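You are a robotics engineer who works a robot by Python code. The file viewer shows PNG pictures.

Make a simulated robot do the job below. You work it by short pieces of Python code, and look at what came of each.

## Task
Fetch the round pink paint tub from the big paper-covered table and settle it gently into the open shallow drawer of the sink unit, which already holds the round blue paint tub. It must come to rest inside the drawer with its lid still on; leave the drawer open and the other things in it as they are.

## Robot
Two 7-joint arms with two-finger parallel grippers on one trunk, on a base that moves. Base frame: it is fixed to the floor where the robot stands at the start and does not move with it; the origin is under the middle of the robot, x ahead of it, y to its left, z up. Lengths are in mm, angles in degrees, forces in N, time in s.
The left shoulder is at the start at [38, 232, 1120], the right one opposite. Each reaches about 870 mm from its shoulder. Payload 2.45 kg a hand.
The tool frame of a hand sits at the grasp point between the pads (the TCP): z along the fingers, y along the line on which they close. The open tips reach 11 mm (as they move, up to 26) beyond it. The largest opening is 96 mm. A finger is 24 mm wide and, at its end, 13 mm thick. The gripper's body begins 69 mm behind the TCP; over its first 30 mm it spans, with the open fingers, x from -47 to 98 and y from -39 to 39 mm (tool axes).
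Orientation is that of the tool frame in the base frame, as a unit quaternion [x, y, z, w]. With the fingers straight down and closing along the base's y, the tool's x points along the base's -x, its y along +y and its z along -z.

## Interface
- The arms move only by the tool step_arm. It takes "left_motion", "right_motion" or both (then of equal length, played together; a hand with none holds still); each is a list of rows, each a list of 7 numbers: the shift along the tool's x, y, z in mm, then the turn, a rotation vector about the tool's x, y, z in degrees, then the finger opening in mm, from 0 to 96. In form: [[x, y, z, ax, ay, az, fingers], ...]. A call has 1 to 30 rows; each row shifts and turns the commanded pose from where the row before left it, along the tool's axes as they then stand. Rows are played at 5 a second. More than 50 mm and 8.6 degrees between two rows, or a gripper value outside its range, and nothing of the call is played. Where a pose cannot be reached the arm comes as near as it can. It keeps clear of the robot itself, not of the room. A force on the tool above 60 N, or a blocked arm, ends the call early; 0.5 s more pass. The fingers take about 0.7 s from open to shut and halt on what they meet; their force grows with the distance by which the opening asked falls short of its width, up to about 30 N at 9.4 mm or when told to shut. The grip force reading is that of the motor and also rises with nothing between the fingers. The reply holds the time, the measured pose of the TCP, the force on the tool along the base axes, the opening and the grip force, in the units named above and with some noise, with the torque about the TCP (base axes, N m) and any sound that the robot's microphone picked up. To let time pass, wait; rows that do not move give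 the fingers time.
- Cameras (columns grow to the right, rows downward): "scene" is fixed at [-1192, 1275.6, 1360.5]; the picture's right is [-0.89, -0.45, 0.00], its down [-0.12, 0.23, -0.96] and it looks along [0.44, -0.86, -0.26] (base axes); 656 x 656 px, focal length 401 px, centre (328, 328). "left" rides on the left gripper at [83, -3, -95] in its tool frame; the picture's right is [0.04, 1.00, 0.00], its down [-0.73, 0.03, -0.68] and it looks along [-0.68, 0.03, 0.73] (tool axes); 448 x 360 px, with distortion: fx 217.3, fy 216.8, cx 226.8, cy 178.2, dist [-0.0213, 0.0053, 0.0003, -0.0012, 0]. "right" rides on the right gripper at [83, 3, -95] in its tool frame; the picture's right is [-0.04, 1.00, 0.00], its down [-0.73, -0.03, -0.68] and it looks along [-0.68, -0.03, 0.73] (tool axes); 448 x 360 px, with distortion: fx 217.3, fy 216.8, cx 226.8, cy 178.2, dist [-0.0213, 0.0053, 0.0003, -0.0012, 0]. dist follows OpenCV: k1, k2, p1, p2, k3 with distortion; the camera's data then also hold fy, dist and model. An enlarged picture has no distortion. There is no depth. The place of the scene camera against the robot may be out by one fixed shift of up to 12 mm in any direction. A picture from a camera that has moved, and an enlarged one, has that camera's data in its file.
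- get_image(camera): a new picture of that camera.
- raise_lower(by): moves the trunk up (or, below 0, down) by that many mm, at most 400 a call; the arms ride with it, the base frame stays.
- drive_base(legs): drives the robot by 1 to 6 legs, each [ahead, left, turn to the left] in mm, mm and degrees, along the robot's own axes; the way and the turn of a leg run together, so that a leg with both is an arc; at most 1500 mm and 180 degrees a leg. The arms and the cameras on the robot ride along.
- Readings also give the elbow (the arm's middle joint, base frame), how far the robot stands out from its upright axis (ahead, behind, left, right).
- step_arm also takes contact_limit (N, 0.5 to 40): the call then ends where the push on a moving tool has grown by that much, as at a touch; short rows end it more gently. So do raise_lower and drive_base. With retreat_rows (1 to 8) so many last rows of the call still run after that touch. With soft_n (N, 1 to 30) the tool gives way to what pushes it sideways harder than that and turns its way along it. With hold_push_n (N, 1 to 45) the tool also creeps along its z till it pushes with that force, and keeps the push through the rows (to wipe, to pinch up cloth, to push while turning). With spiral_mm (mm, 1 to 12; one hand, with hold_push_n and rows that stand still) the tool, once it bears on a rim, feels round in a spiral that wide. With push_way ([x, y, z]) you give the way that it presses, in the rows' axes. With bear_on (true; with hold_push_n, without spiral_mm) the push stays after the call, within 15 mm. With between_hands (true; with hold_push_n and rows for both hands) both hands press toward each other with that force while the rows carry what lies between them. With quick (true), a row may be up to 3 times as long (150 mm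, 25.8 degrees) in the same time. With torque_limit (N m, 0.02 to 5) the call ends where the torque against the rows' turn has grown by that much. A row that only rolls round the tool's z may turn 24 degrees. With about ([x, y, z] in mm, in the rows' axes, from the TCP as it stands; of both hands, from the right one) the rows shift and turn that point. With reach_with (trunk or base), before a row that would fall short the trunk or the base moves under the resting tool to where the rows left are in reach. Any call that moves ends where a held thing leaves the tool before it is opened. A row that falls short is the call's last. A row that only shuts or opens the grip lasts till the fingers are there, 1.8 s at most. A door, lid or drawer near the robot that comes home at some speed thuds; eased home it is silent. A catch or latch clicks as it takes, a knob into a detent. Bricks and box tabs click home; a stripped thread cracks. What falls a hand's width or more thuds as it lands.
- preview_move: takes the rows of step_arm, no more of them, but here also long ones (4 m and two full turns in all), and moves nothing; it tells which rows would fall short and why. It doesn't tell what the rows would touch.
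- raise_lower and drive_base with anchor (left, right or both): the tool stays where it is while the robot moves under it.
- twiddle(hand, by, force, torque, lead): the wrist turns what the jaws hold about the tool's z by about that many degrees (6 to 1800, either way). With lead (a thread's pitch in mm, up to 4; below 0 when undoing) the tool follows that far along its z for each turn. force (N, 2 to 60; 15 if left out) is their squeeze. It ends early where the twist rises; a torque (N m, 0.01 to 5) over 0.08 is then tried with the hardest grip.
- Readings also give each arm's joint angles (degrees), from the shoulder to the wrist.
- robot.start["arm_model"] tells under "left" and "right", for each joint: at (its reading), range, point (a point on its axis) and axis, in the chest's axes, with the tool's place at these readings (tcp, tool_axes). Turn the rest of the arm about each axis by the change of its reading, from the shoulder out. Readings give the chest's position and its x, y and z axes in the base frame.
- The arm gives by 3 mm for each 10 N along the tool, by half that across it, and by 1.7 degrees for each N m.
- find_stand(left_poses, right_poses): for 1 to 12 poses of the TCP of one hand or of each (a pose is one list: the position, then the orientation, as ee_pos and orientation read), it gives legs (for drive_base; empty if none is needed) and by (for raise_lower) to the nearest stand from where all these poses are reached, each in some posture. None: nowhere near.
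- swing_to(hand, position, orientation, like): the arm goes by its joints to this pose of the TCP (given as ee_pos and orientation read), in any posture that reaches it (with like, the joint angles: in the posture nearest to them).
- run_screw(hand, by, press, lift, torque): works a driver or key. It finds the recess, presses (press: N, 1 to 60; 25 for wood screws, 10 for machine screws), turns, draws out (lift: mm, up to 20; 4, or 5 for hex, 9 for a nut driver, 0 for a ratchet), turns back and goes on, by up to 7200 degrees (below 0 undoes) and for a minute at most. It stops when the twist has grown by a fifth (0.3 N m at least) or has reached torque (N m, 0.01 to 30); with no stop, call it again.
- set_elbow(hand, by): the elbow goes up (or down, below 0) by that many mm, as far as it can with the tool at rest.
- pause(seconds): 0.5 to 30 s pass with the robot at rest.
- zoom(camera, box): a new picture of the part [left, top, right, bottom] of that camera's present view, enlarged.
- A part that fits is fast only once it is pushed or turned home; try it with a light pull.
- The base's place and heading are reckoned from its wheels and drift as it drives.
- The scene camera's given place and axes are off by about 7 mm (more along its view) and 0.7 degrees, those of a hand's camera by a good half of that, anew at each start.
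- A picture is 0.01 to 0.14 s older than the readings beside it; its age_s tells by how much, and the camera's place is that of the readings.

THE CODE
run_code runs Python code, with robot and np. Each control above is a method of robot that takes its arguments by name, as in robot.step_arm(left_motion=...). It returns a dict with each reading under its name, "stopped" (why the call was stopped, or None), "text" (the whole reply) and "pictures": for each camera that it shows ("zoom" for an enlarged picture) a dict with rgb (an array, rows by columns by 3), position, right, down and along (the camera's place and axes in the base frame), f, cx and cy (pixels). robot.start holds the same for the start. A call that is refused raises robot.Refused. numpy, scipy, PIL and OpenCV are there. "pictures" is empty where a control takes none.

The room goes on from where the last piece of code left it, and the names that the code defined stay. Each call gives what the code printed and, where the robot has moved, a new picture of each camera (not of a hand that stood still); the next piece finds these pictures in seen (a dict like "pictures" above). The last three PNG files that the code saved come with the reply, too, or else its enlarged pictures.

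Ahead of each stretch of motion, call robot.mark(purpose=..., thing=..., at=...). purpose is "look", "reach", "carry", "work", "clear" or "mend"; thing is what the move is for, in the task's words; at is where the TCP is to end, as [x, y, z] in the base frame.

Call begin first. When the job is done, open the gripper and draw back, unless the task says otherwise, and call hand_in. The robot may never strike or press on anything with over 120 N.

Request:
begin()

```text
The code runs in /workdir/runs/start0.
t: 0.0
left_ee_pos: [510.9, 352.1, 1094.2]
left_orientation: [0.0, 1.0, 0.0, 0.0]
left_ft_force: [0.6, -0.5, -0.6]
left_torque: [0.02, -0.01, 0.02]
left_gripper_width: 96.1
left_grasp_force: 0.1
left_joint angles: [104.1, 54.2, -72.1, 88.3, 95.0, -115.3, 36.1]
left_elbow: [258.9, 495.2, 1163.1]
right_ee_pos: [433.3, -130.0, 1137.0]
right_orientation: [0.0, 1.0, -0.001, 0.0]
right_ft_force: [0.2, -0.6, 0.1]
right_torque: [0.0, 0.0, -0.02]
right_gripper_width: 95.8
right_grasp_force: 0.1
right_joint angles: [108.7, 33.3, -68.4, 102.2, -71.1, 115.2, -104.6]
right_elbow: [329.4, -397.8, 1203.8]
trunk travel left (down, up): [-289.0, 278.0]
robot x, y, heading: [0.2, 1.7, 0.1]
stands out: [565.0, 276.0, 569.0, 471.0]
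chest position: [23.0, 1.4, 1120.6]
chest axes: [[0.9959, -0.0001, -0.09], [0.0, 1.0, -0.0012], [0.09, 0.0012, 0.9959]]
at 0 s; pictures: scene, right, left
```

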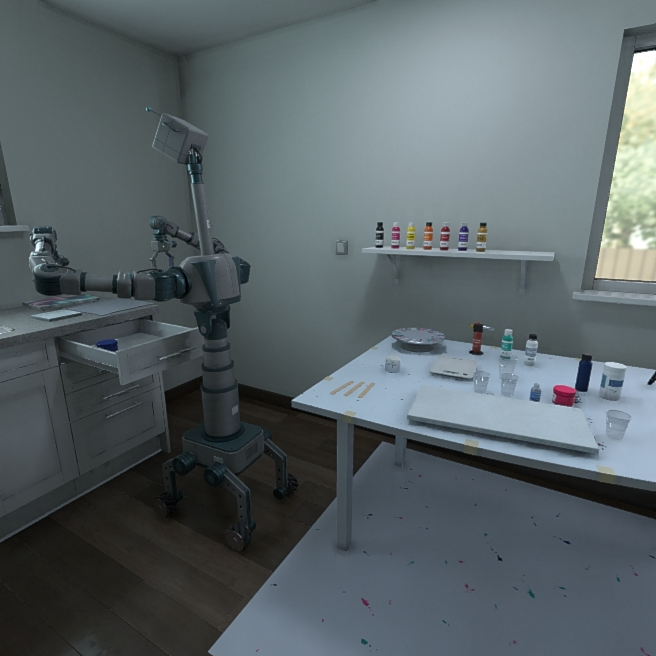

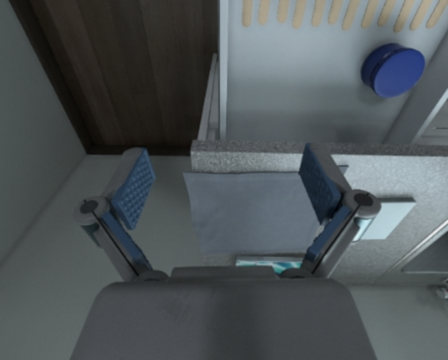

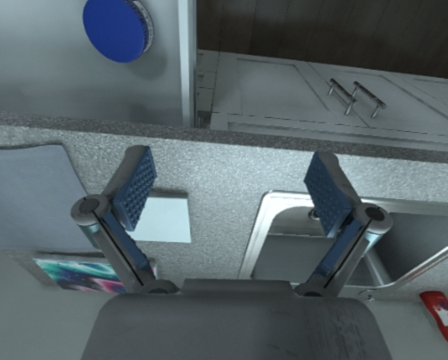

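```python
import json
print(robot.start.keys())
for k,v in robot.start['pictures'].items():
    print(k,{a:b for a,b in v.items() if a!='rgb'})
print(robot.start['arm_model'])
from PIL import Image
def sv(p,n): Image.fromarray(np.asarray(p['rgb']).astype(np.uint8)).save(n)
z1=robot.zoom(camera='scene',box=[500,330,656,486])['pictures']['zoom']; sv(z1,'z1.png')
z2=robot.zoom(camera='scene',box=[20,260,220,460])['pictures']['zoom']; sv(z2,'z2.png')
z3=robot.zoom(camera='scene',box=[280,280,656,656])['pictures']['zoom']; sv(z3,'z3.png')
print({a:b for a,b in z1.items() if a!='rgb'})
```

```text
dict_keys(['stopped', 'text', 't', 'left_ee_pos', 'left_orientation', 'left_ft_force', 'left_torque', 'left_gripper_width', 'left_grasp_force', 'left_joint angles', 'left_elbow', 'right_ee_pos', 'right_orientation', 'right_ft_force', 'right_torque', 'right_gripper_width', 'right_grasp_force', 'right_joint angles', 'right_elbow', 'trunk travel left (down, up)', 'robot x, y, heading', 'stands out', 'chest position', 'chest axes', 'pictures', 'arm_model'])
scene {'position': array([-1192. ,  1275.6,  1360.5]), 'right': array([-0.8907, -0.4545,  0.    ]), 'down': array([-0.1195,  0.2341, -0.9648]), 'along': array([ 0.4385, -0.8594, -0.2629]), 'f': 400.6, 'cx': 328.0, 'cy': 328.0, 'age_s': 0.049}
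right {'position': array([ 352.1, -126.3, 1233.9]), 'right': array([ 0.0412,  0.9992, -0.002 ]), 'down': array([ 0.7341, -0.029 ,  0.6784]), 'along': array([ 0.6778, -0.0294, -0.7347]), 'f': 217.3, 'cx': 226.8, 'cy': 178.2, 'fy': 216.8, 'dist': array([-0.0213,  0.0053,  0.0003, -0.0012,  0.    ]), 'model': 'radial', 'age_s': 0.026}
left {'position': array([ 429.4,  348.8, 1189.2]), 'right': array([-0.0403,  0.9992, -0.0012]), 'down': array([0.7332, 0.0304, 0.6794]), 'along': array([ 0.6789,  0.0265, -0.7338]), 'f': 217.3, 'cx': 226.8, 'cy': 178.2, 'fy': 216.8, 'dist': array([-0.0213,  0.0053,  0.0003, -0.0012,  0.    ]), 'model': 'radial', 'age_s': 0.043}
{'left': {'at': [104.12, 54.17, -72.07, 88.28, 94.99, -115.32, 36.08], 'range': [[-66.0, 170.0], [-23.0, 147.0], [-147.0, 147.0], [2.0, 144.0], [-164.0, 164.0], [-115.0, 115.0], [-172.0, 172.0]], 'point': [[14.9, 160.1, 1.1], [14.9, 231.1, 1.2], [73.3, 314.5, 16.3], [229.9, 492.3, 66.3], [316.2, 463.4, 120.3], [464.3, 348.6, 226.5], [469.5, 348.7, 171.7]], 'axis': [[0.0001, -1.0, -0.0012], [-0.2482, -0.0012, 0.9687], [-0.567, -0.8106, -0.1463], [0.4779, -0.1791, -0.8599], [-0.6876, 0.5329, -0.4932], [-0.5861, -0.8083, -0.0562], [-0.0934, -0.0015, 0.9956]], 'slides': [False, False, False, False, False, False, False], 'tcp': [483.6, 349.0, 20.8], 'tool_axes': [[-0.9956, -0.0002, -0.0934], [-0.0003, 1.0, 0.0015], [0.0934, 0.0015, -0.9956]]}, 'right': {'at': [108.71, 33.35, -68.4, 102.24, -71.09, 115.18, -104.62], 'range': [[-66.0, 170.0], [-23.0, 147.0], [-147.0, 147.0], [2.0, 144.0], [-164.0, 164.0], [-115.0, 115.0], [-172.0, 172.0]], 'point': [[14.9, -162.7, 0.7], [14.9, -233.7, 0.7], [96.3, -290.3, 28.5], [297.1, -398.8, 109.3], [342.0, -321.5, 165.9], [382.5, -132.9, 262.0], [387.6, -132.9, 207.2]], 'axis': [[0.0001, -1.0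, -0.0012], [0.325, 0.0011, -0.9457], [0.7901, -0.5499, 0.2708], [-0.4935, -0.3085, 0.8132], [0.1878, 0.8751, 0.446], [-0.9633, 0.2527, -0.0902], [0.0935, 0.0012, -0.9956]], 'slides': [False, False, False, False, False, False, False], 'tcp': [401.8, -132.7, 56.3], 'tool_axes': [[-0.9956, 0.0004, -0.0935], [0.0003, 1.0, 0.0012], [0.0935, 0.0012, -0.9956]]}}
{'position': array([-1192. ,  1275.6,  1360.5]), 'right': array([-0.8907, -0.4545,  0.    ]), 'down': array([-0.1195,  0.2341, -0.9648]), 'along': array([ 0.4385, -0.8594, -0.2629]), 'f': 1684.5, 'cx': -723.3, 'cy': -8.4, 'age_s': 0.049}
at 0 s; pictures: z1.png, z2.png, z3.png
```

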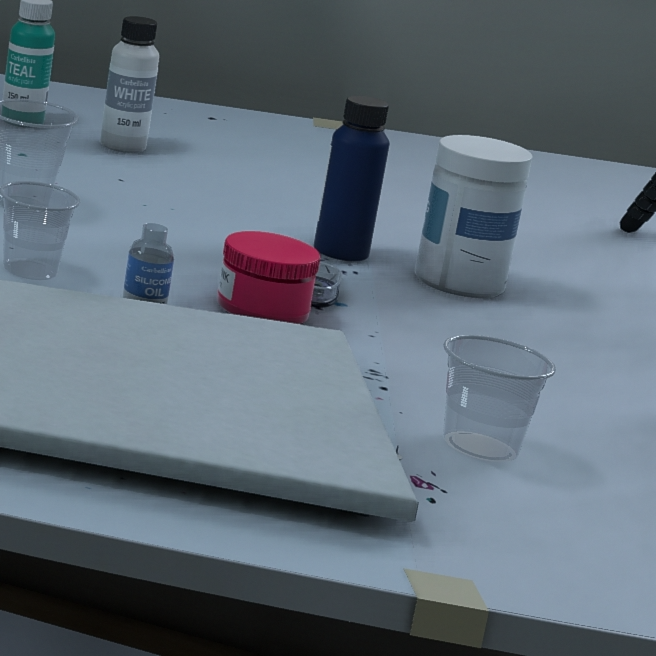

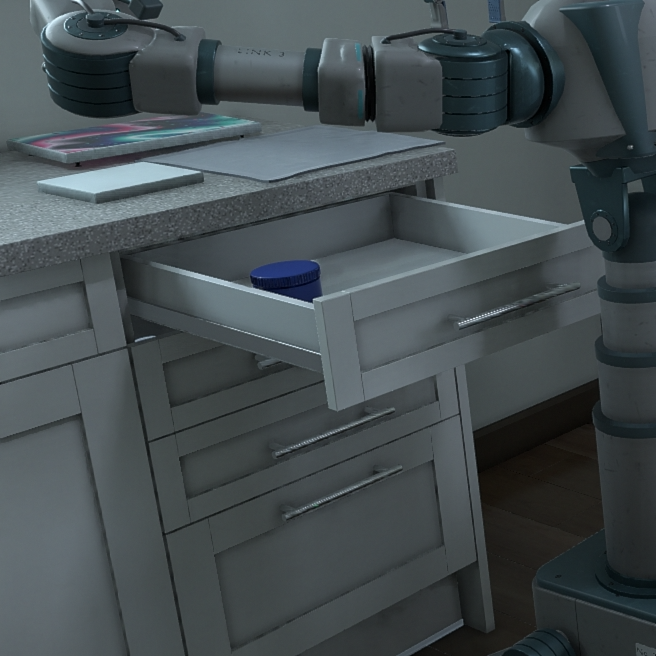

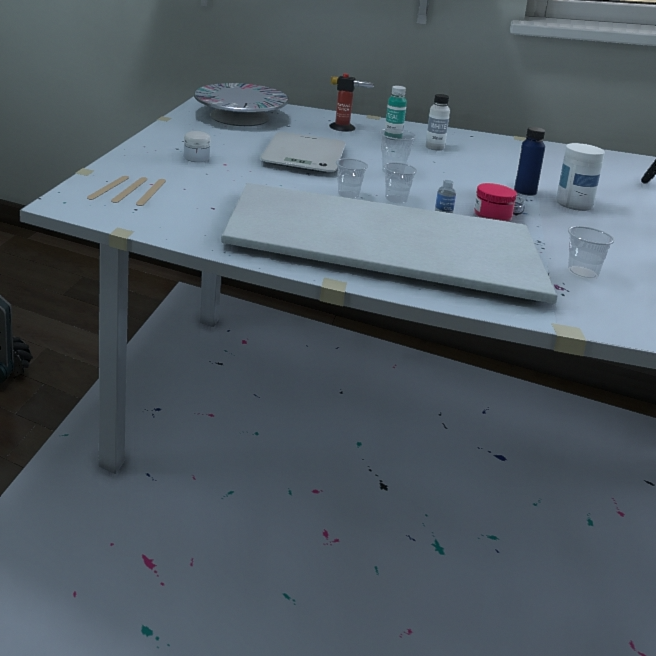

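```python
import cv2
np.set_printoptions(precision=1,suppress=True)
S=robot.start['pictures']['scene']; R0=robot.start['pictures']['right']; L0=robot.start['pictures']['left']
def ray(p,u,v):
    if 'dist' in p:
        K=np.array([[p['f'],0,p['cx']],[0,p['fy'],p['cy']],[0,0,1]])
        x,y=cv2.undistortPoints(np.array([[[u,v]]],float),K,np.array(p['dist']))[0,0]
    else:
        x=(u-p['cx'])/p['f']; y=(v-p['cy'])/p['f']
    d=x*np.array(p['right'])+y*np.array(p['down'])+np.array(p['along'])
    return np.array(p['position'],float),d/np.linalg.norm(d)
def onz(p,u,v,z):
    o,d=ray(p,u,v); return o+d*(z-o[2])/d[2]
def proj(p,P):
    q=np.array(P,float)-p['position']; c=np.array([q@p['right'],q@p['down'],q@p['along']])
    if 'dist' in p:
        K=np.array([[p['f'],0,p['cx']],[0,p['fy'],p['cy']],[0,0,1]])
        return cv2.projectPoints(c[None],np.zeros(3),np.zeros(3),K,np.array(p['dist']))[0][0,0]
    return np.array([p['cx']+p['f']*c[0]/c[2],p['cy']+p['f']*c[1]/c[2]])
def tri(*obs):
    A=np.zeros((3,3));b=np.zeros(3);rs=[]
    for p,u,v in obs:
        o,d=ray(p,u,v);M=np.eye(3)-np.outer(d,d);A+=M;b+=M@o;rs.append((o,M))
    X=np.linalg.solve(A,b); return X,[round(float(np.linalg.norm(M@(X-o))),1) for o,M in rs]
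print('leg front',onz(z3,112,470,0),'leg back',onz(z3,210,323,0))
for z in (720,740,760,780):
    print(z,'corner',onz(z3,20,210,z),'far corner',onz(z3,193,97,z),'edge',onz(z3,655,349,z),'legtop',onz(z3,115,243,z-30),'pink',onz(z1,271,247,z+55))
print('blue',tri((R0,399,72),(L0,113,27),(z2,285,270)))
print('floor paper',onz(S,209,652,0),onz(S,382,443,0))
print('wheels',onz(S,237,549,0),onz(S,168,516,0),onz(S,286,498,0))
print('cabinet',onz(S,0,541,0),onz(S,168,452,0))
zr=robot.zoom(camera='right',box=[190,0,448,200])['pictures']['zoom']; sv(zr,'zr.png')
zl=robot.zoom(camera='left',box=[0,0,250,200])['pictures']['zoom']; sv(zl,'zl.png')
z4=robot.zoom(camera='scene',box=[520,350,610,440])['pictures']['zoom']; sv(z4,'z4.png')
```

```text
leg front [-617.2   -3.3    0. ] leg back [-649.3 -699.8    0. ]
720 corner [-462.4  139.4  720. ] far corner [-515.8 -833.2  720. ] edge [-1533.    112.9   720. ] legtop [-676.3  127.9  690. ] pink [-1342.8  -287.2   775. ]
740 corner [-485.2  174.9  740. ] far corner [-536.9 -767.3  740. ] edge [-1522.3   149.2   740. ] legtop [-691.6  162.2  710. ] pink [-1337.6  -233.8   795. ]
760 corner [-508.   210.3  760. ] far corner [-558.  -701.5  760. ] edge [-1511.7   185.5   760. ] legtop [-707.   196.4  730. ] pink [-1332.5  -180.4   815. ]
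780 corner [-530.7  245.8  780. ] far corner [-579.2 -635.6  780. ] edge [-1501.1   221.8   780. ] legtop [-722.4  230.6  750. ] pink [-1327.3  -127.1   835. ]
blue (array([486.9, 185.4, 817.2]), [3.8, 2.9, 3.9])
floor paper [-401.1  577.8   -0. ] [-476.  -875.2    0. ]
wheels [-208.3  202.8    0. ] [211.3 195.8   0. ] [-218.3 -166.     0. ]
cabinet [744.3 639.4   0. ] [ 642.7 -191.2    0. ]
at 0 s; pictures: zr.png, zl.png, z4.png
```

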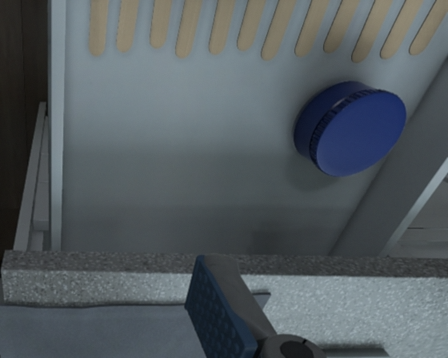

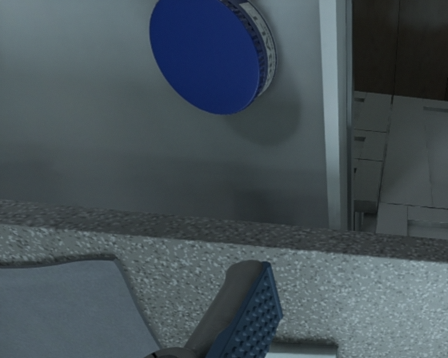

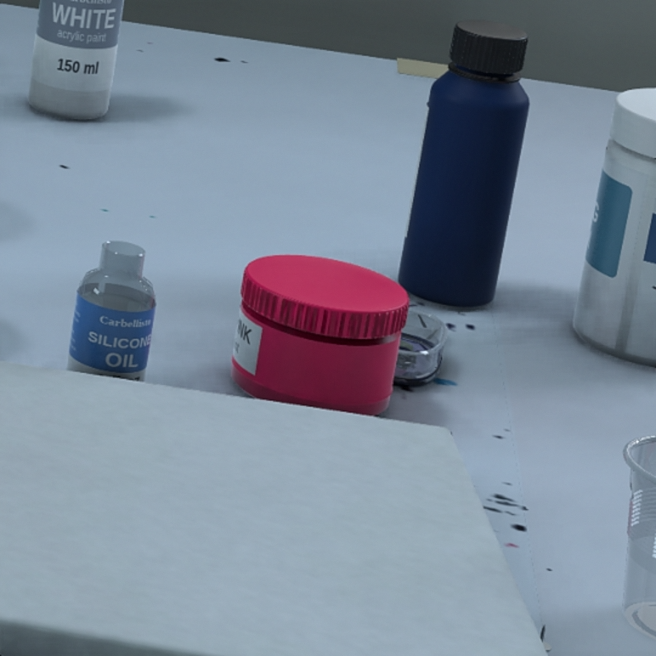

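```python
z5=robot.zoom(camera='scene',box=[130,330,430,630])['pictures']['zoom']; sv(z5,'z5.png')
z6=robot.zoom(camera='scene',box=[10,190,270,450])['pictures']['zoom']; sv(z6,'z6.png')
z7=robot.zoom(camera='scene',box=[45,300,155,410])['pictures']['zoom']; sv(z7,'z7.png')
```

```text
at 0 s; pictures: z5.png, z6.png, z7.png
```

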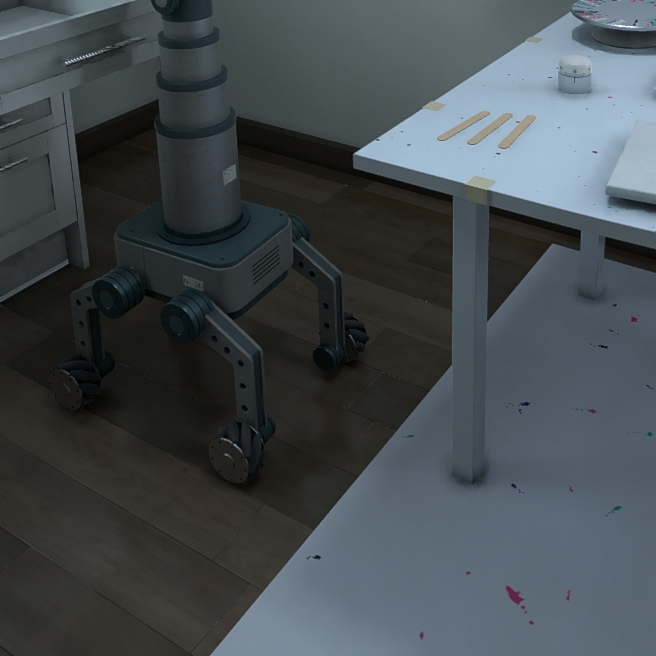

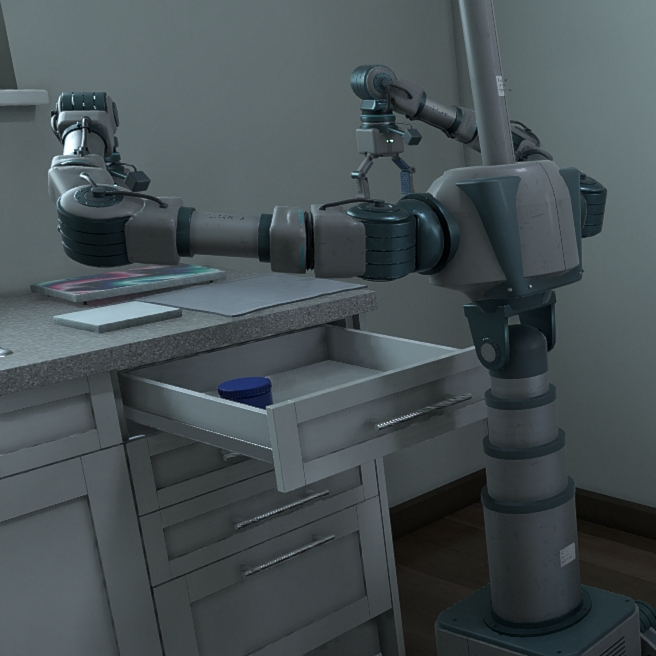

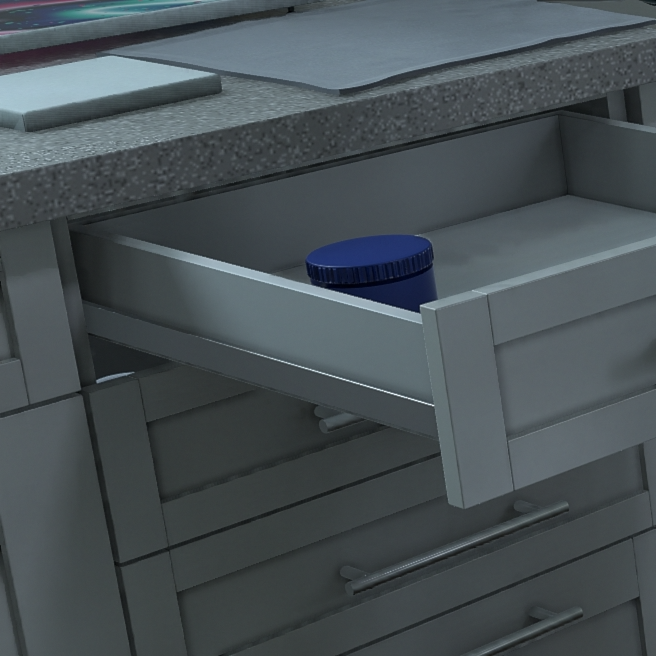

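```python
print('right tcp in z6',proj(z6,robot.start['right_ee_pos']))
print('blue top',tri((zr,361,133),(zl,204,47),(z7,370,251)))
print('blue top (hands)',tri((zr,361,133),(zl,204,47)))
print('counter corner top',tri((zr,2,269),(z6,376,291)))
print('cloth corner',tri((zr,271,293),(zl,115,260),(z7,340,91)))
print('canvas corner',tri((R0,415,202),(L0,188,197),(z7,21,113)))
for z in (900,):
    print('counter edge',onz(zr,2,269,z),onz(zr,447,281,z),onz(zl,0,224,z),onz(zl,447,262,z),onz(L0,447,168,z))
for z in (840,850,860):
    print(z,'right wall',onz(zr,58,0,z),onz(zr,56,245,z),'left wall',onz(zl,328,0,z),onz(zl,338,225,z),onz(zr,446,190,z),onz(zr,395,255,z),onz(z7,115,239,z),onz(z7,420,318,z))
for z in (765,775):
    print(z,'sticks',[onz(zr,u,v,z) for u,v in ((98,56),(184,57),(268,59),(358,62),(415,54))])
    print('back corner',onz(z7,567,195,z))
print('front', onz(z7,437,307,865),onz(z2,600,222,865))
# blue tub size
for p,pts in ((zl,[(149,25),(259,75),(225,114),(175,88),(235,15)]),(zr,[(316,150),(406,112),(340,177),(375,90)])):
    Q=np.array([onz(p,u,v,820)[:2] for u,v in pts]); A=np.c_[2*Q,np.ones(len(Q))]; s=np.linalg.lstsq(A,(Q**2).sum(1),rcond=None)[0]; print(s[:2],2*np.sqrt(s[2]+s[0]**2+s[1]**2))
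for z in (720,740,760):
    print(z,'table',onz(z5,354,154,z),onz(z5,655,229,z),onz(z1,0,516,z),onz(z1,655,627,z),onz(z5,570,12,z))
print('leg',onz(z5,470,484,0),onz(z5,592,299,0))
from scipy.spatial.transform import Rotation as Rot
def down(yaw,tilt=0): return Rot.from_euler('z',yaw,degrees=True)*Rot.from_euler('y',-tilt,degrees=True)*Rot.from_quat([0,1,0,0])
q=down(-90).as_quat().tolist()
print(robot.find_stand(right_poses=[[-1342,-280,750]+q,[-1342,-280,950]+q])['text'])
```

```text
right tcp in z6 [389.3 191.1]
blue top (array([485.9, 185.9, 818.5]), [4.0, 4.3, 3.8])
blue top (hands) (array([486.3, 186.1, 811.9]), [2.5, 2.5])
counter corner top (array([ 583.5, -200.2,  908.8]), [2.5, 2.5])
cloth corner (array([627.7,  99.9, 910.3]), [2.3, 2.1, 3.0])
canvas corner (array([734.1, 284.2, 918.5]), [3.9, 5.0, 5.1])
counter edge [ 587.6 -203.8  900. ] [624.1 297.4 900. ] [601.7  14.2 900. ] [624.3 394.  900. ] [656.1 747.6 900. ]
840 right wall [ 366.6 -131.5  840. ] [ 596.6 -145.4  840. ] left wall [448.8 294.6 840. ] [624.6 287.6 840. ] [543.6 288.8 840. ] [628.2 280.9 840. ] [628.6 289.6 840. ] [260.1 305.9 840. ]
850 right wall [ 366.3 -131.4  850. ] [ 590.4 -145.   850. ] left wall [448.2 296.2 850. ] [619.  289.4 850. ] [538.8 278.3 850. ] [621.2 270.6 850. ] [593.6 308.5 850. ] [232.2 324.5 850. ]
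860 right wall [ 365.9 -131.2  860. ] [ 584.2 -144.5  860. ] left wall [447.6 297.7 860. ] [613.4 291.1 860. ] [533.9 267.8 860. ] [614.2 260.3 860. ] [558.6 327.4 860. ] [204.4 343.1 860. ]
765 sticks [array([415.8, -92.8, 765. ]), array([420.3,  -2.5, 765. ]), array([425.7,  86.2, 765. ]), array([432.3, 182.2, 765. ]), array([427.6, 238.1, 765. ])]
back corner [ 664.7 -121.8  765. ]
775 sticks [array([414.4, -93.5, 775. ]), array([418.9,  -5.1, 775. ]), array([424.1,  81.7, 775. ]), array([430.6, 175.6, 775. ]), array([426. , 230.3, 775. ])]
back corner [633.5 -98.3 775. ]
front [200.6 332.9 865. ] [162.5 -80.8 865. ]
[489.2 189.8] 82.75353685564052
[489.7 180.1] 84.83363122547702
720 table [-463.9  139.1  720. ] [-969.2  152.   720. ] [-1170.6   159.3   720. ] [-1534.7   107.7   720. ] [-515.1 -835.6  720. ]
740 table [-486.6  174.6  740. ] [-976.1  187.1  740. ] [-1171.2   194.1   740. ] [-1524.    144.2   740. ] [-536.2 -769.7  740. ]
760 table [-509.3  210.1  760. ] [-983.1  222.1  760. ] [-1171.9   229.    760. ] [-1513.3   180.6   760. ] [-557.3 -703.7  760. ]
leg [-624.2    4.8    0. ] [-655.6 -685.8    0. ]
legs: [[-1125.0, 375.0, 0.0]]
by: 0.0
at 0 s; pictures: scene
```

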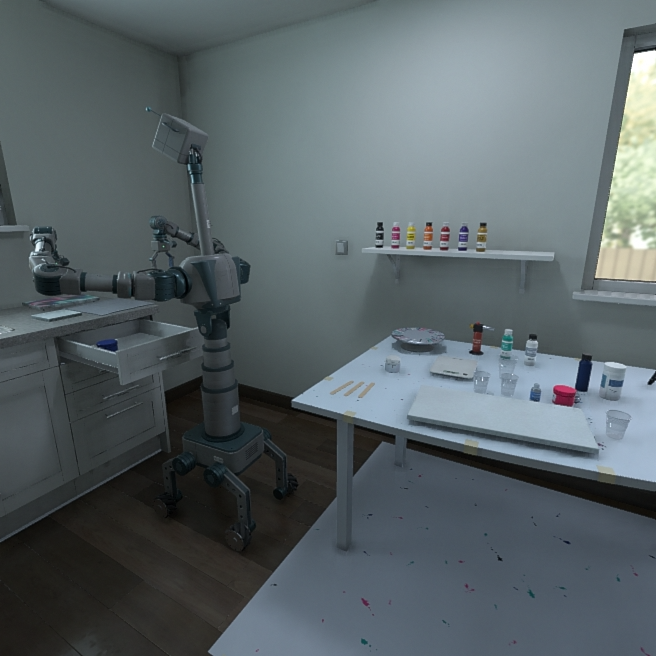

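```python
def circ(Q):
    Q=np.array(Q)[:,:2]; A=np.c_[2*Q,np.ones(len(Q))]; s=np.linalg.lstsq(A,(Q**2).sum(1),rcond=None)[0]; r=np.sqrt(s[2]+s[0]**2+s[1]**2)
    return s[:2],round(2*r,1),round(float(np.std(np.linalg.norm(Q-s[:2],axis=1))),2)
pts=[(244,271),(262,258),(300,254),(350,263),(390,280),(408,299),(390,310),(350,311),(300,303),(262,287)]
for z in (700,720,740,760):
    print(z,'pink',circ([onz(z4,u,v,z+55) for u,v in pts]),'base',onz(z4,310,405,z))
    print('  oil',onz(z4,106,385,z),'blue bottle',onz(z4,446,291,z),'white jar',onz(z1,461,279,z),'pot',onz(z4,412,368,z),'cup',onz(z1,481,445,z),'canvas corners',onz(z1,341,331,z+35),onz(z1,418,503,z+35))
    print('  edge',onz(z1,410,594,z),onz(z1,655,641,z))
q=down(0).as_quat().tolist()
for d in (560,600,640,680,720):
    r=robot.find_stand(right_poses=[[d,-200,748]+q,[d,-200,900]+q]); print(d,r['legs'],r['by'])
z8=robot.zoom(camera='scene',box=[356,400,656,656])['pictures']['zoom']; sv(z8,'z8.png')
z9=robot.zoom(camera='scene',box=[540,370,590,420])['pictures']['zoom']; sv(z9,'z9.png')
```

```text
700 pink (array([-1348.4,  -340.6]), np.float64(71.6), 0.76) base [-1347.9  -310.8   700. ]
  oil [-1256.2  -289.5   700. ] blue bottle [-1421.2  -504.4   700. ] white jar [-1513.5  -484.2   700. ] pot [-1396.9  -383.6   700. ] cup [-1483.3  -141.7   700. ] canvas corners [-1394.9  -228.2   735. ] [-1418.5    41.9   735. ]
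  edge [-1413.1   100.6   700. ] [-1542.     88.5   700. ]
720 pink (array([-1343.3,  -287.2]), np.float64(69.2), 0.73) base [-1343.2  -262.8   720. ]
  oil [-1254.3  -242.1   720. ] blue bottle [-1414.2  -450.5   720. ] white jar [-1503.8  -430.9   720. ] pot [-1390.7  -333.3   720. ] cup [-1474.5   -98.7   720. ] canvas corners [-1388.4  -180.1   755. ] [-1411.2    81.3   755. ]
  edge [-1406.4   136.2   720. ] [-1531.4   124.4   720. ]
740 pink (array([-1338.1,  -233.8]), np.float64(66.9), 0.71) base [-1338.5  -214.7   740. ]
  oil [-1252.4  -194.7   740. ] blue bottle [-1407.3  -396.6   740. ] white jar [-1494.   -377.6   740. ] pot [-1384.5  -283.1   740. ] cup [-1465.6   -55.8   740. ] canvas corners [-1381.9  -132.    775. ] [-1404.    120.8   775. ]
  edge [-1399.7   171.8   740. ] [-1520.8   160.3   740. ]
760 pink (array([-1332.9,  -180.4]), np.float64(64.5), 0.68) base [-1333.7  -166.7   760. ]
  oil [-1250.4  -147.3   760. ] blue bottle [-1400.4  -342.7   760. ] white jar [-1484.3  -324.3   760. ] pot [-1378.3  -232.9   760. ] cup [-1456.8   -12.9   760. ] canvas corners [-1375.4   -83.9   795. ] [-1396.8   160.2   795. ]
  edge [-1393.    207.3   760. ] [-1510.2   196.3   760. ]
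560 [] -100.0
600 [[0.0, 0.0, 15.0]] 0.0
640 [[0.0, 0.0, 15.0]] -100.0
680 [[75.0, -75.0, 0.0], [0.0, 0.0, 15.0]] 0.0
720 [[75.0, -75.0, 0.0], [0.0, 0.0, 30.0]] 0.0
at 0 s; pictures: scene, z8.png, z9.png
```

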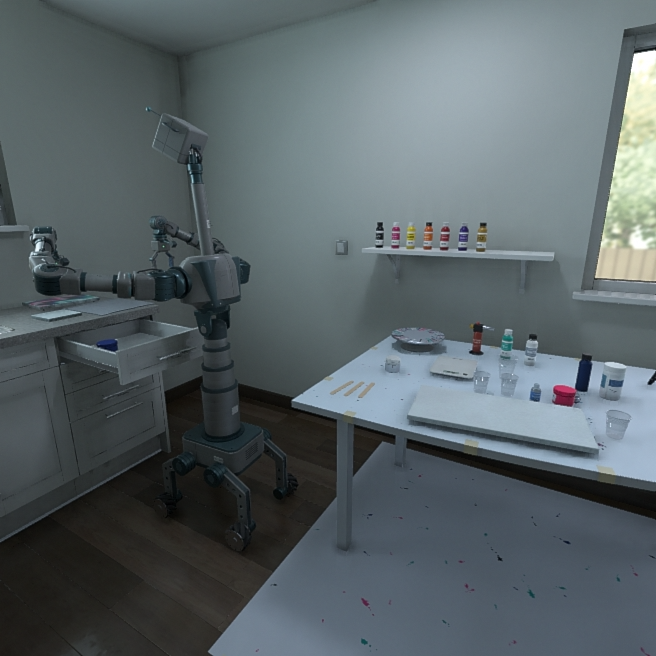

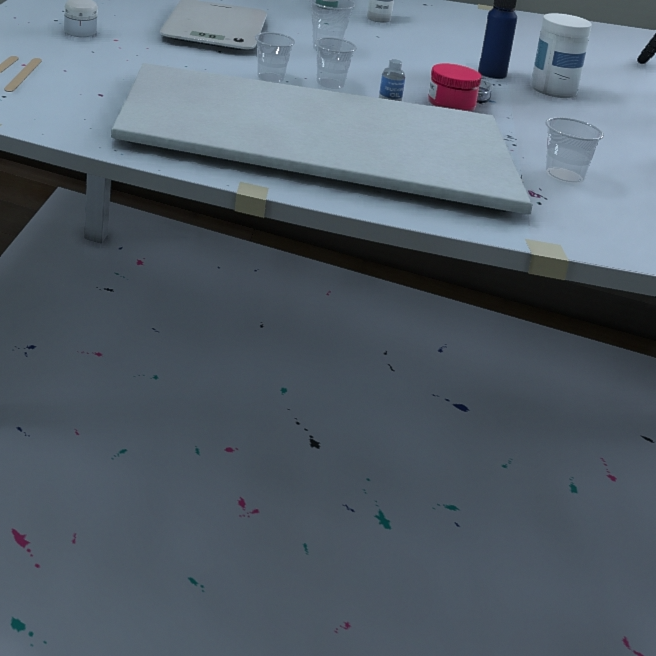

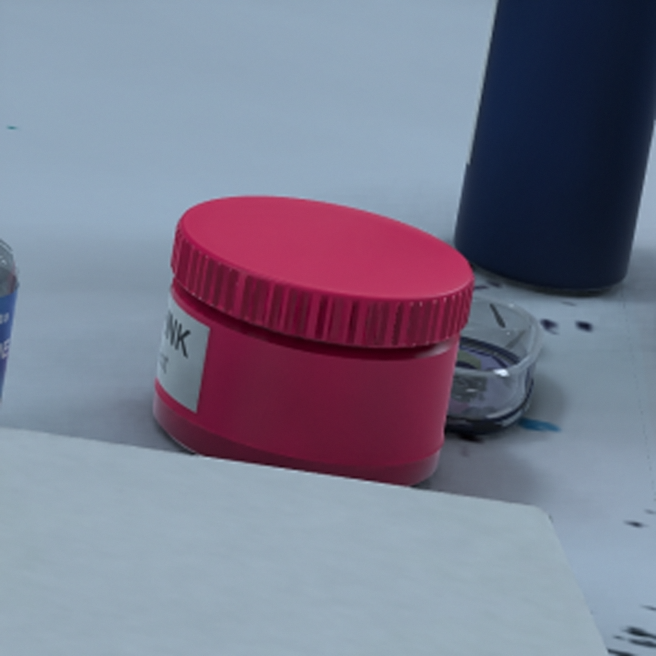

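```python
def leg(pose,goal):
    th=np.radians(goal[2]-pose[2]); a=-(np.radians(pose[2])+th/2)
    d=np.array(goal[:2],float)-np.array(pose[:2],float); k=np.sinc(th/2/np.pi)
    v=np.array([[np.cos(a),-np.sin(a)],[np.sin(a),np.cos(a)]])@d/k
    return [float(v[0]),float(v[1]),float(np.degrees(th))]
robot.mark(purpose='reach',thing='round pink paint tub',at=[-1343,-270,755])
l=leg(robot.start['robot x, y, heading'],[-250,490,-40]); print(l)
r=robot.drive_base(legs=[l]); print(r['text'])
```

```text
[-410.1127226396423, 381.3651925130507, -40.1]
t: 3.8
left_ee_pos: [369.2, 416.3, 1093.6]
left_orientation: [0.348, 0.938, -0.001, -0.001]
left_ft_force: [0.1, -0.3, 1.2]
left_torque: [-0.04, -0.02, 0.0]
left_gripper_width: 96.1
left_grasp_force: 0.2
left_joint angles: [104.1, 54.2, -72.0, 88.2, 95.0, -115.3, 36.0]
left_elbow: [267.9, 687.2, 1166.6]
right_ee_pos: [-3.9, 102.4, 1137.5]
right_orientation: [0.348, 0.938, -0.002, -0.002]
right_ft_force: [0.1, -0.4, 0.3]
right_torque: [0.04, 0.01, 0.01]
right_gripper_width: 95.8
right_grasp_force: 0.0
right_joint angles: [108.7, 33.2, -68.4, 102.2, -71.1, 115.3, -104.6]
right_elbow: [-255.0, -34.5, 1200.4]
trunk travel left (down, up): [-289.0, 278.0]
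robot x, y, heading: [-247.4, 484.5, -40.8]
stands out: [565.0, 312.0, 570.0, 470.0]
chest position: [-229.0, 467.6, 1120.3]
chest axes: [[0.7553, -0.6492, -0.0902], [0.6517, 0.7585, -0.0013], [0.0692, -0.0578, 0.9959]]
at 4 s; pictures: scene, right, left
```

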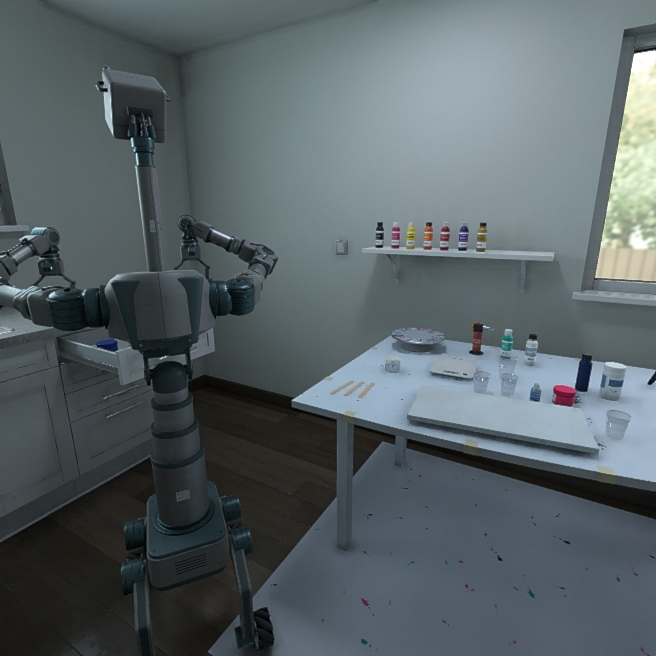

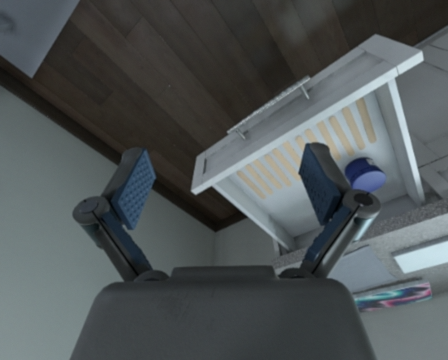

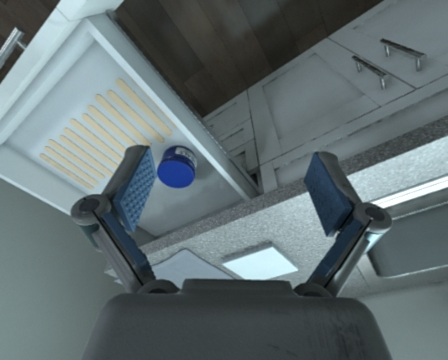

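```python
R1=seen['right'];L1=seen['left']
zr1=robot.zoom(camera='right',box=[180,20,440,229])['pictures']['zoom']
zl1=robot.zoom(camera='left',box=[0,10,270,227])['pictures']['zoom']
def svb(p,n,k=2): Image.fromarray(np.asarray(p['rgb']).astype(np.uint8)).resize((p['rgb'].shape[1]*k,p['rgb'].shape[0]*k),Image.BICUBIC).save(n)
svb(zr1,'zr1.png');svb(zl1,'zl1.png');svb(zr,'zr.png')
```

```text
at 4 s; pictures: zr1.png, zl1.png, zr.png
```

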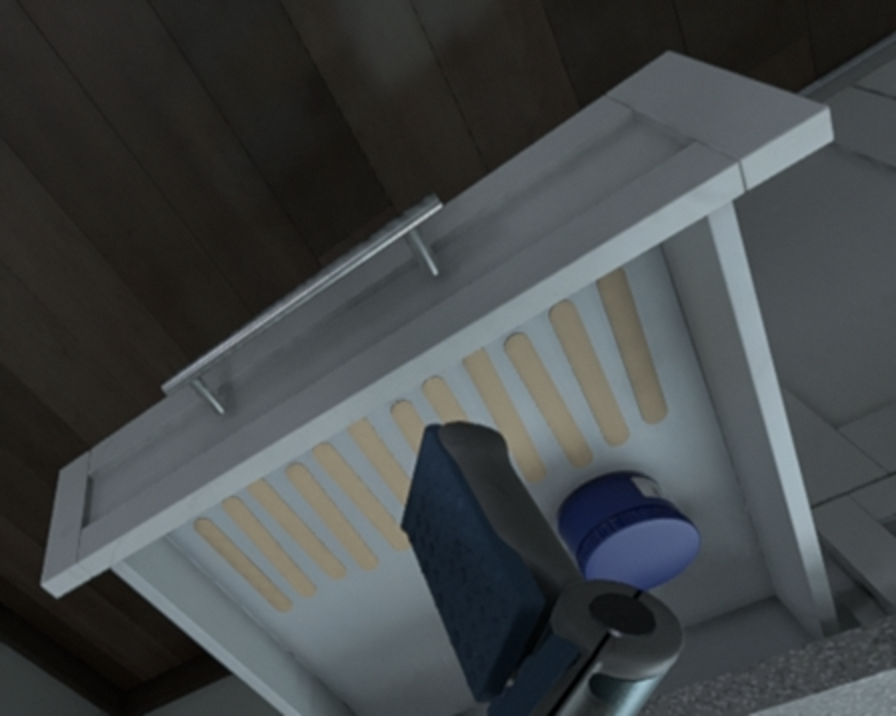

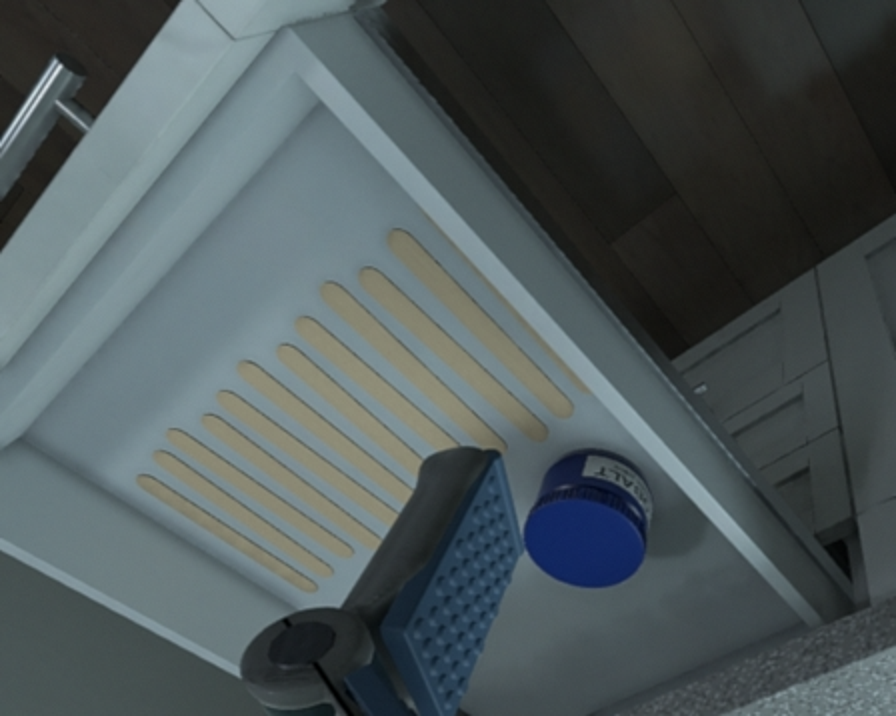

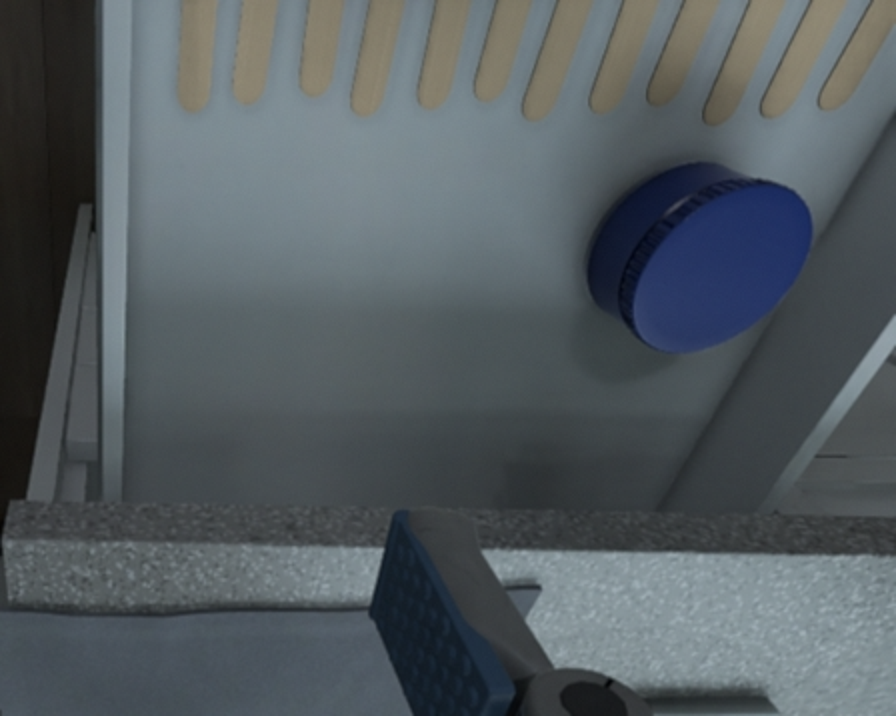

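```python
h=lambda p,u,v,k=2:(p,(u+.5)/k-.5,(v+.5)/k-.5)
print('stick1 end',tri(h(zr,195,112),h(zr1,289,611),h(zl1,316,591)))
print('stick2 end',tri(h(zr,248,104),h(zr1,313,595),h(zl1,332,574)))
print('stick11 end',tri(h(zr,768,117),h(zr1,621,444),h(zl1,571,415)))
print('blue',tri(h(zr,722,266),h(zr1,641,556),h(zl1,585,543)))
print('front top corner',tri(h(zr1,830,108),(z7,437,307)))
print('handle end',tri(h(zr1,437,200),h(zl1,70,63),(z2,458,325)))
l=leg(r['robot x, y, heading'],[-1150,385,-70]); print(l)
r=robot.drive_base(legs=[l]); print(r['text'])
```

```text
stick1 end (array([ 410.7, -102.3,  759.1]), [10.6, 11.6, 1.4])
stick2 end (array([408.9, -73.6, 757.7]), [9.9, 10.7, 1.2])
stick11 end (array([429.3, 204. , 758.1]), [7.1, 8.7, 2.6])
blue (array([485.3, 171.3, 820.3]), [6.7, 9.0, 4.1])
front top corner (array([201.1, 327.9, 860.5]), [5.1, 5.1])
handle end (array([148. , 184.1, 792.7]), [6.6, 1.3, 6.3])
[-435.32957872905865, -808.18115735886, -29.200000000000003]
t: 8.8
left_ee_pos: [-642.0, 13.4, 1093.0]
left_orientation: [0.576, 0.818, 0.0, -0.001]
left_ft_force: [-0.1, 0.2, -0.4]
left_torque: [0.03, 0.02, 0.0]
left_gripper_width: 96.1
left_grasp_force: 0.0
left_joint angles: [104.1, 54.2, -72.1, 88.2, 95.0, -115.3, 36.0]
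left_elbow: [-592.6, 299.5, 1165.0]
right_ee_pos: [-1122.3, -72.5, 1138.5]
right_orientation: [0.577, 0.817, 0.0, -0.001]
right_ft_force: [1.2, -0.6, -0.3]
right_torque: [-0.01, 0.01, 0.0]
right_gripper_width: 95.8
right_grasp_force: 0.1
right_joint angles: [108.7, 33.2, -68.4, 102.2, -71.1, 115.2, -104.6]
right_elbow: [-1409.4, -63.0, 1202.7]
trunk travel left (down, up): [-289.0, 278.0]
robot x, y, heading: [-1144.0, 377.2, -70.6]
stands out: [566.0, 301.0, 570.0, 470.0]
chest position: [-1135.8, 356.7, 1120.4]
chest axes: [[0.3328, -0.9387, -0.0901], [0.9425, 0.3343, -0.0016], [0.0316, -0.0844, 0.9959]]
at 9 s; pictures: scene, right, left
```

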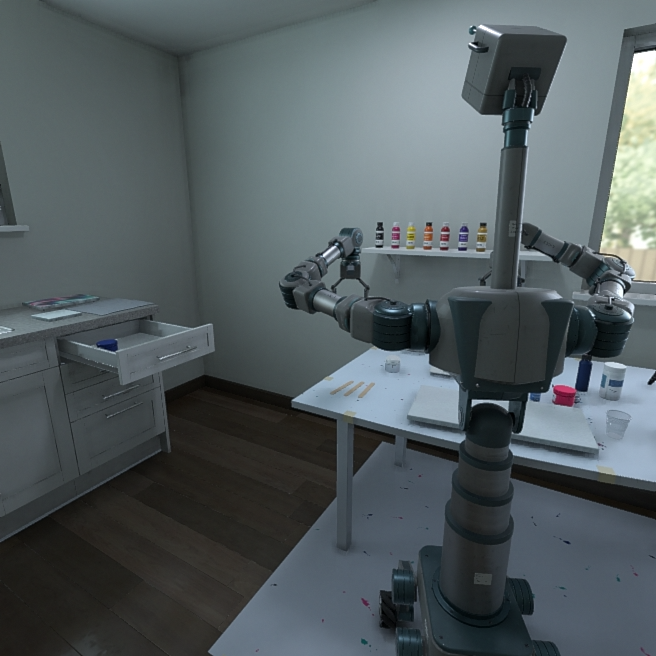

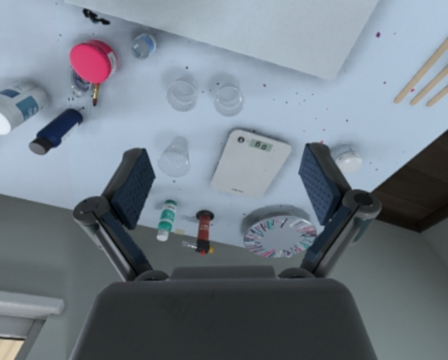

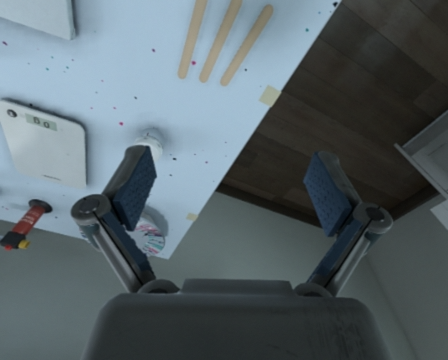

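```python
R2=seen['right'];L2=seen['left'];S2=seen['scene']
zr2=robot.zoom(camera='right',box=[30,0,180,120])['pictures']['zoom']
svb(zr2,'zr2.png');svb(R2,'R2.png',3);svb(L2,'L2.png',3)
```

```text
at 9 s; pictures: zr2.png, R2.png, L2.png
```

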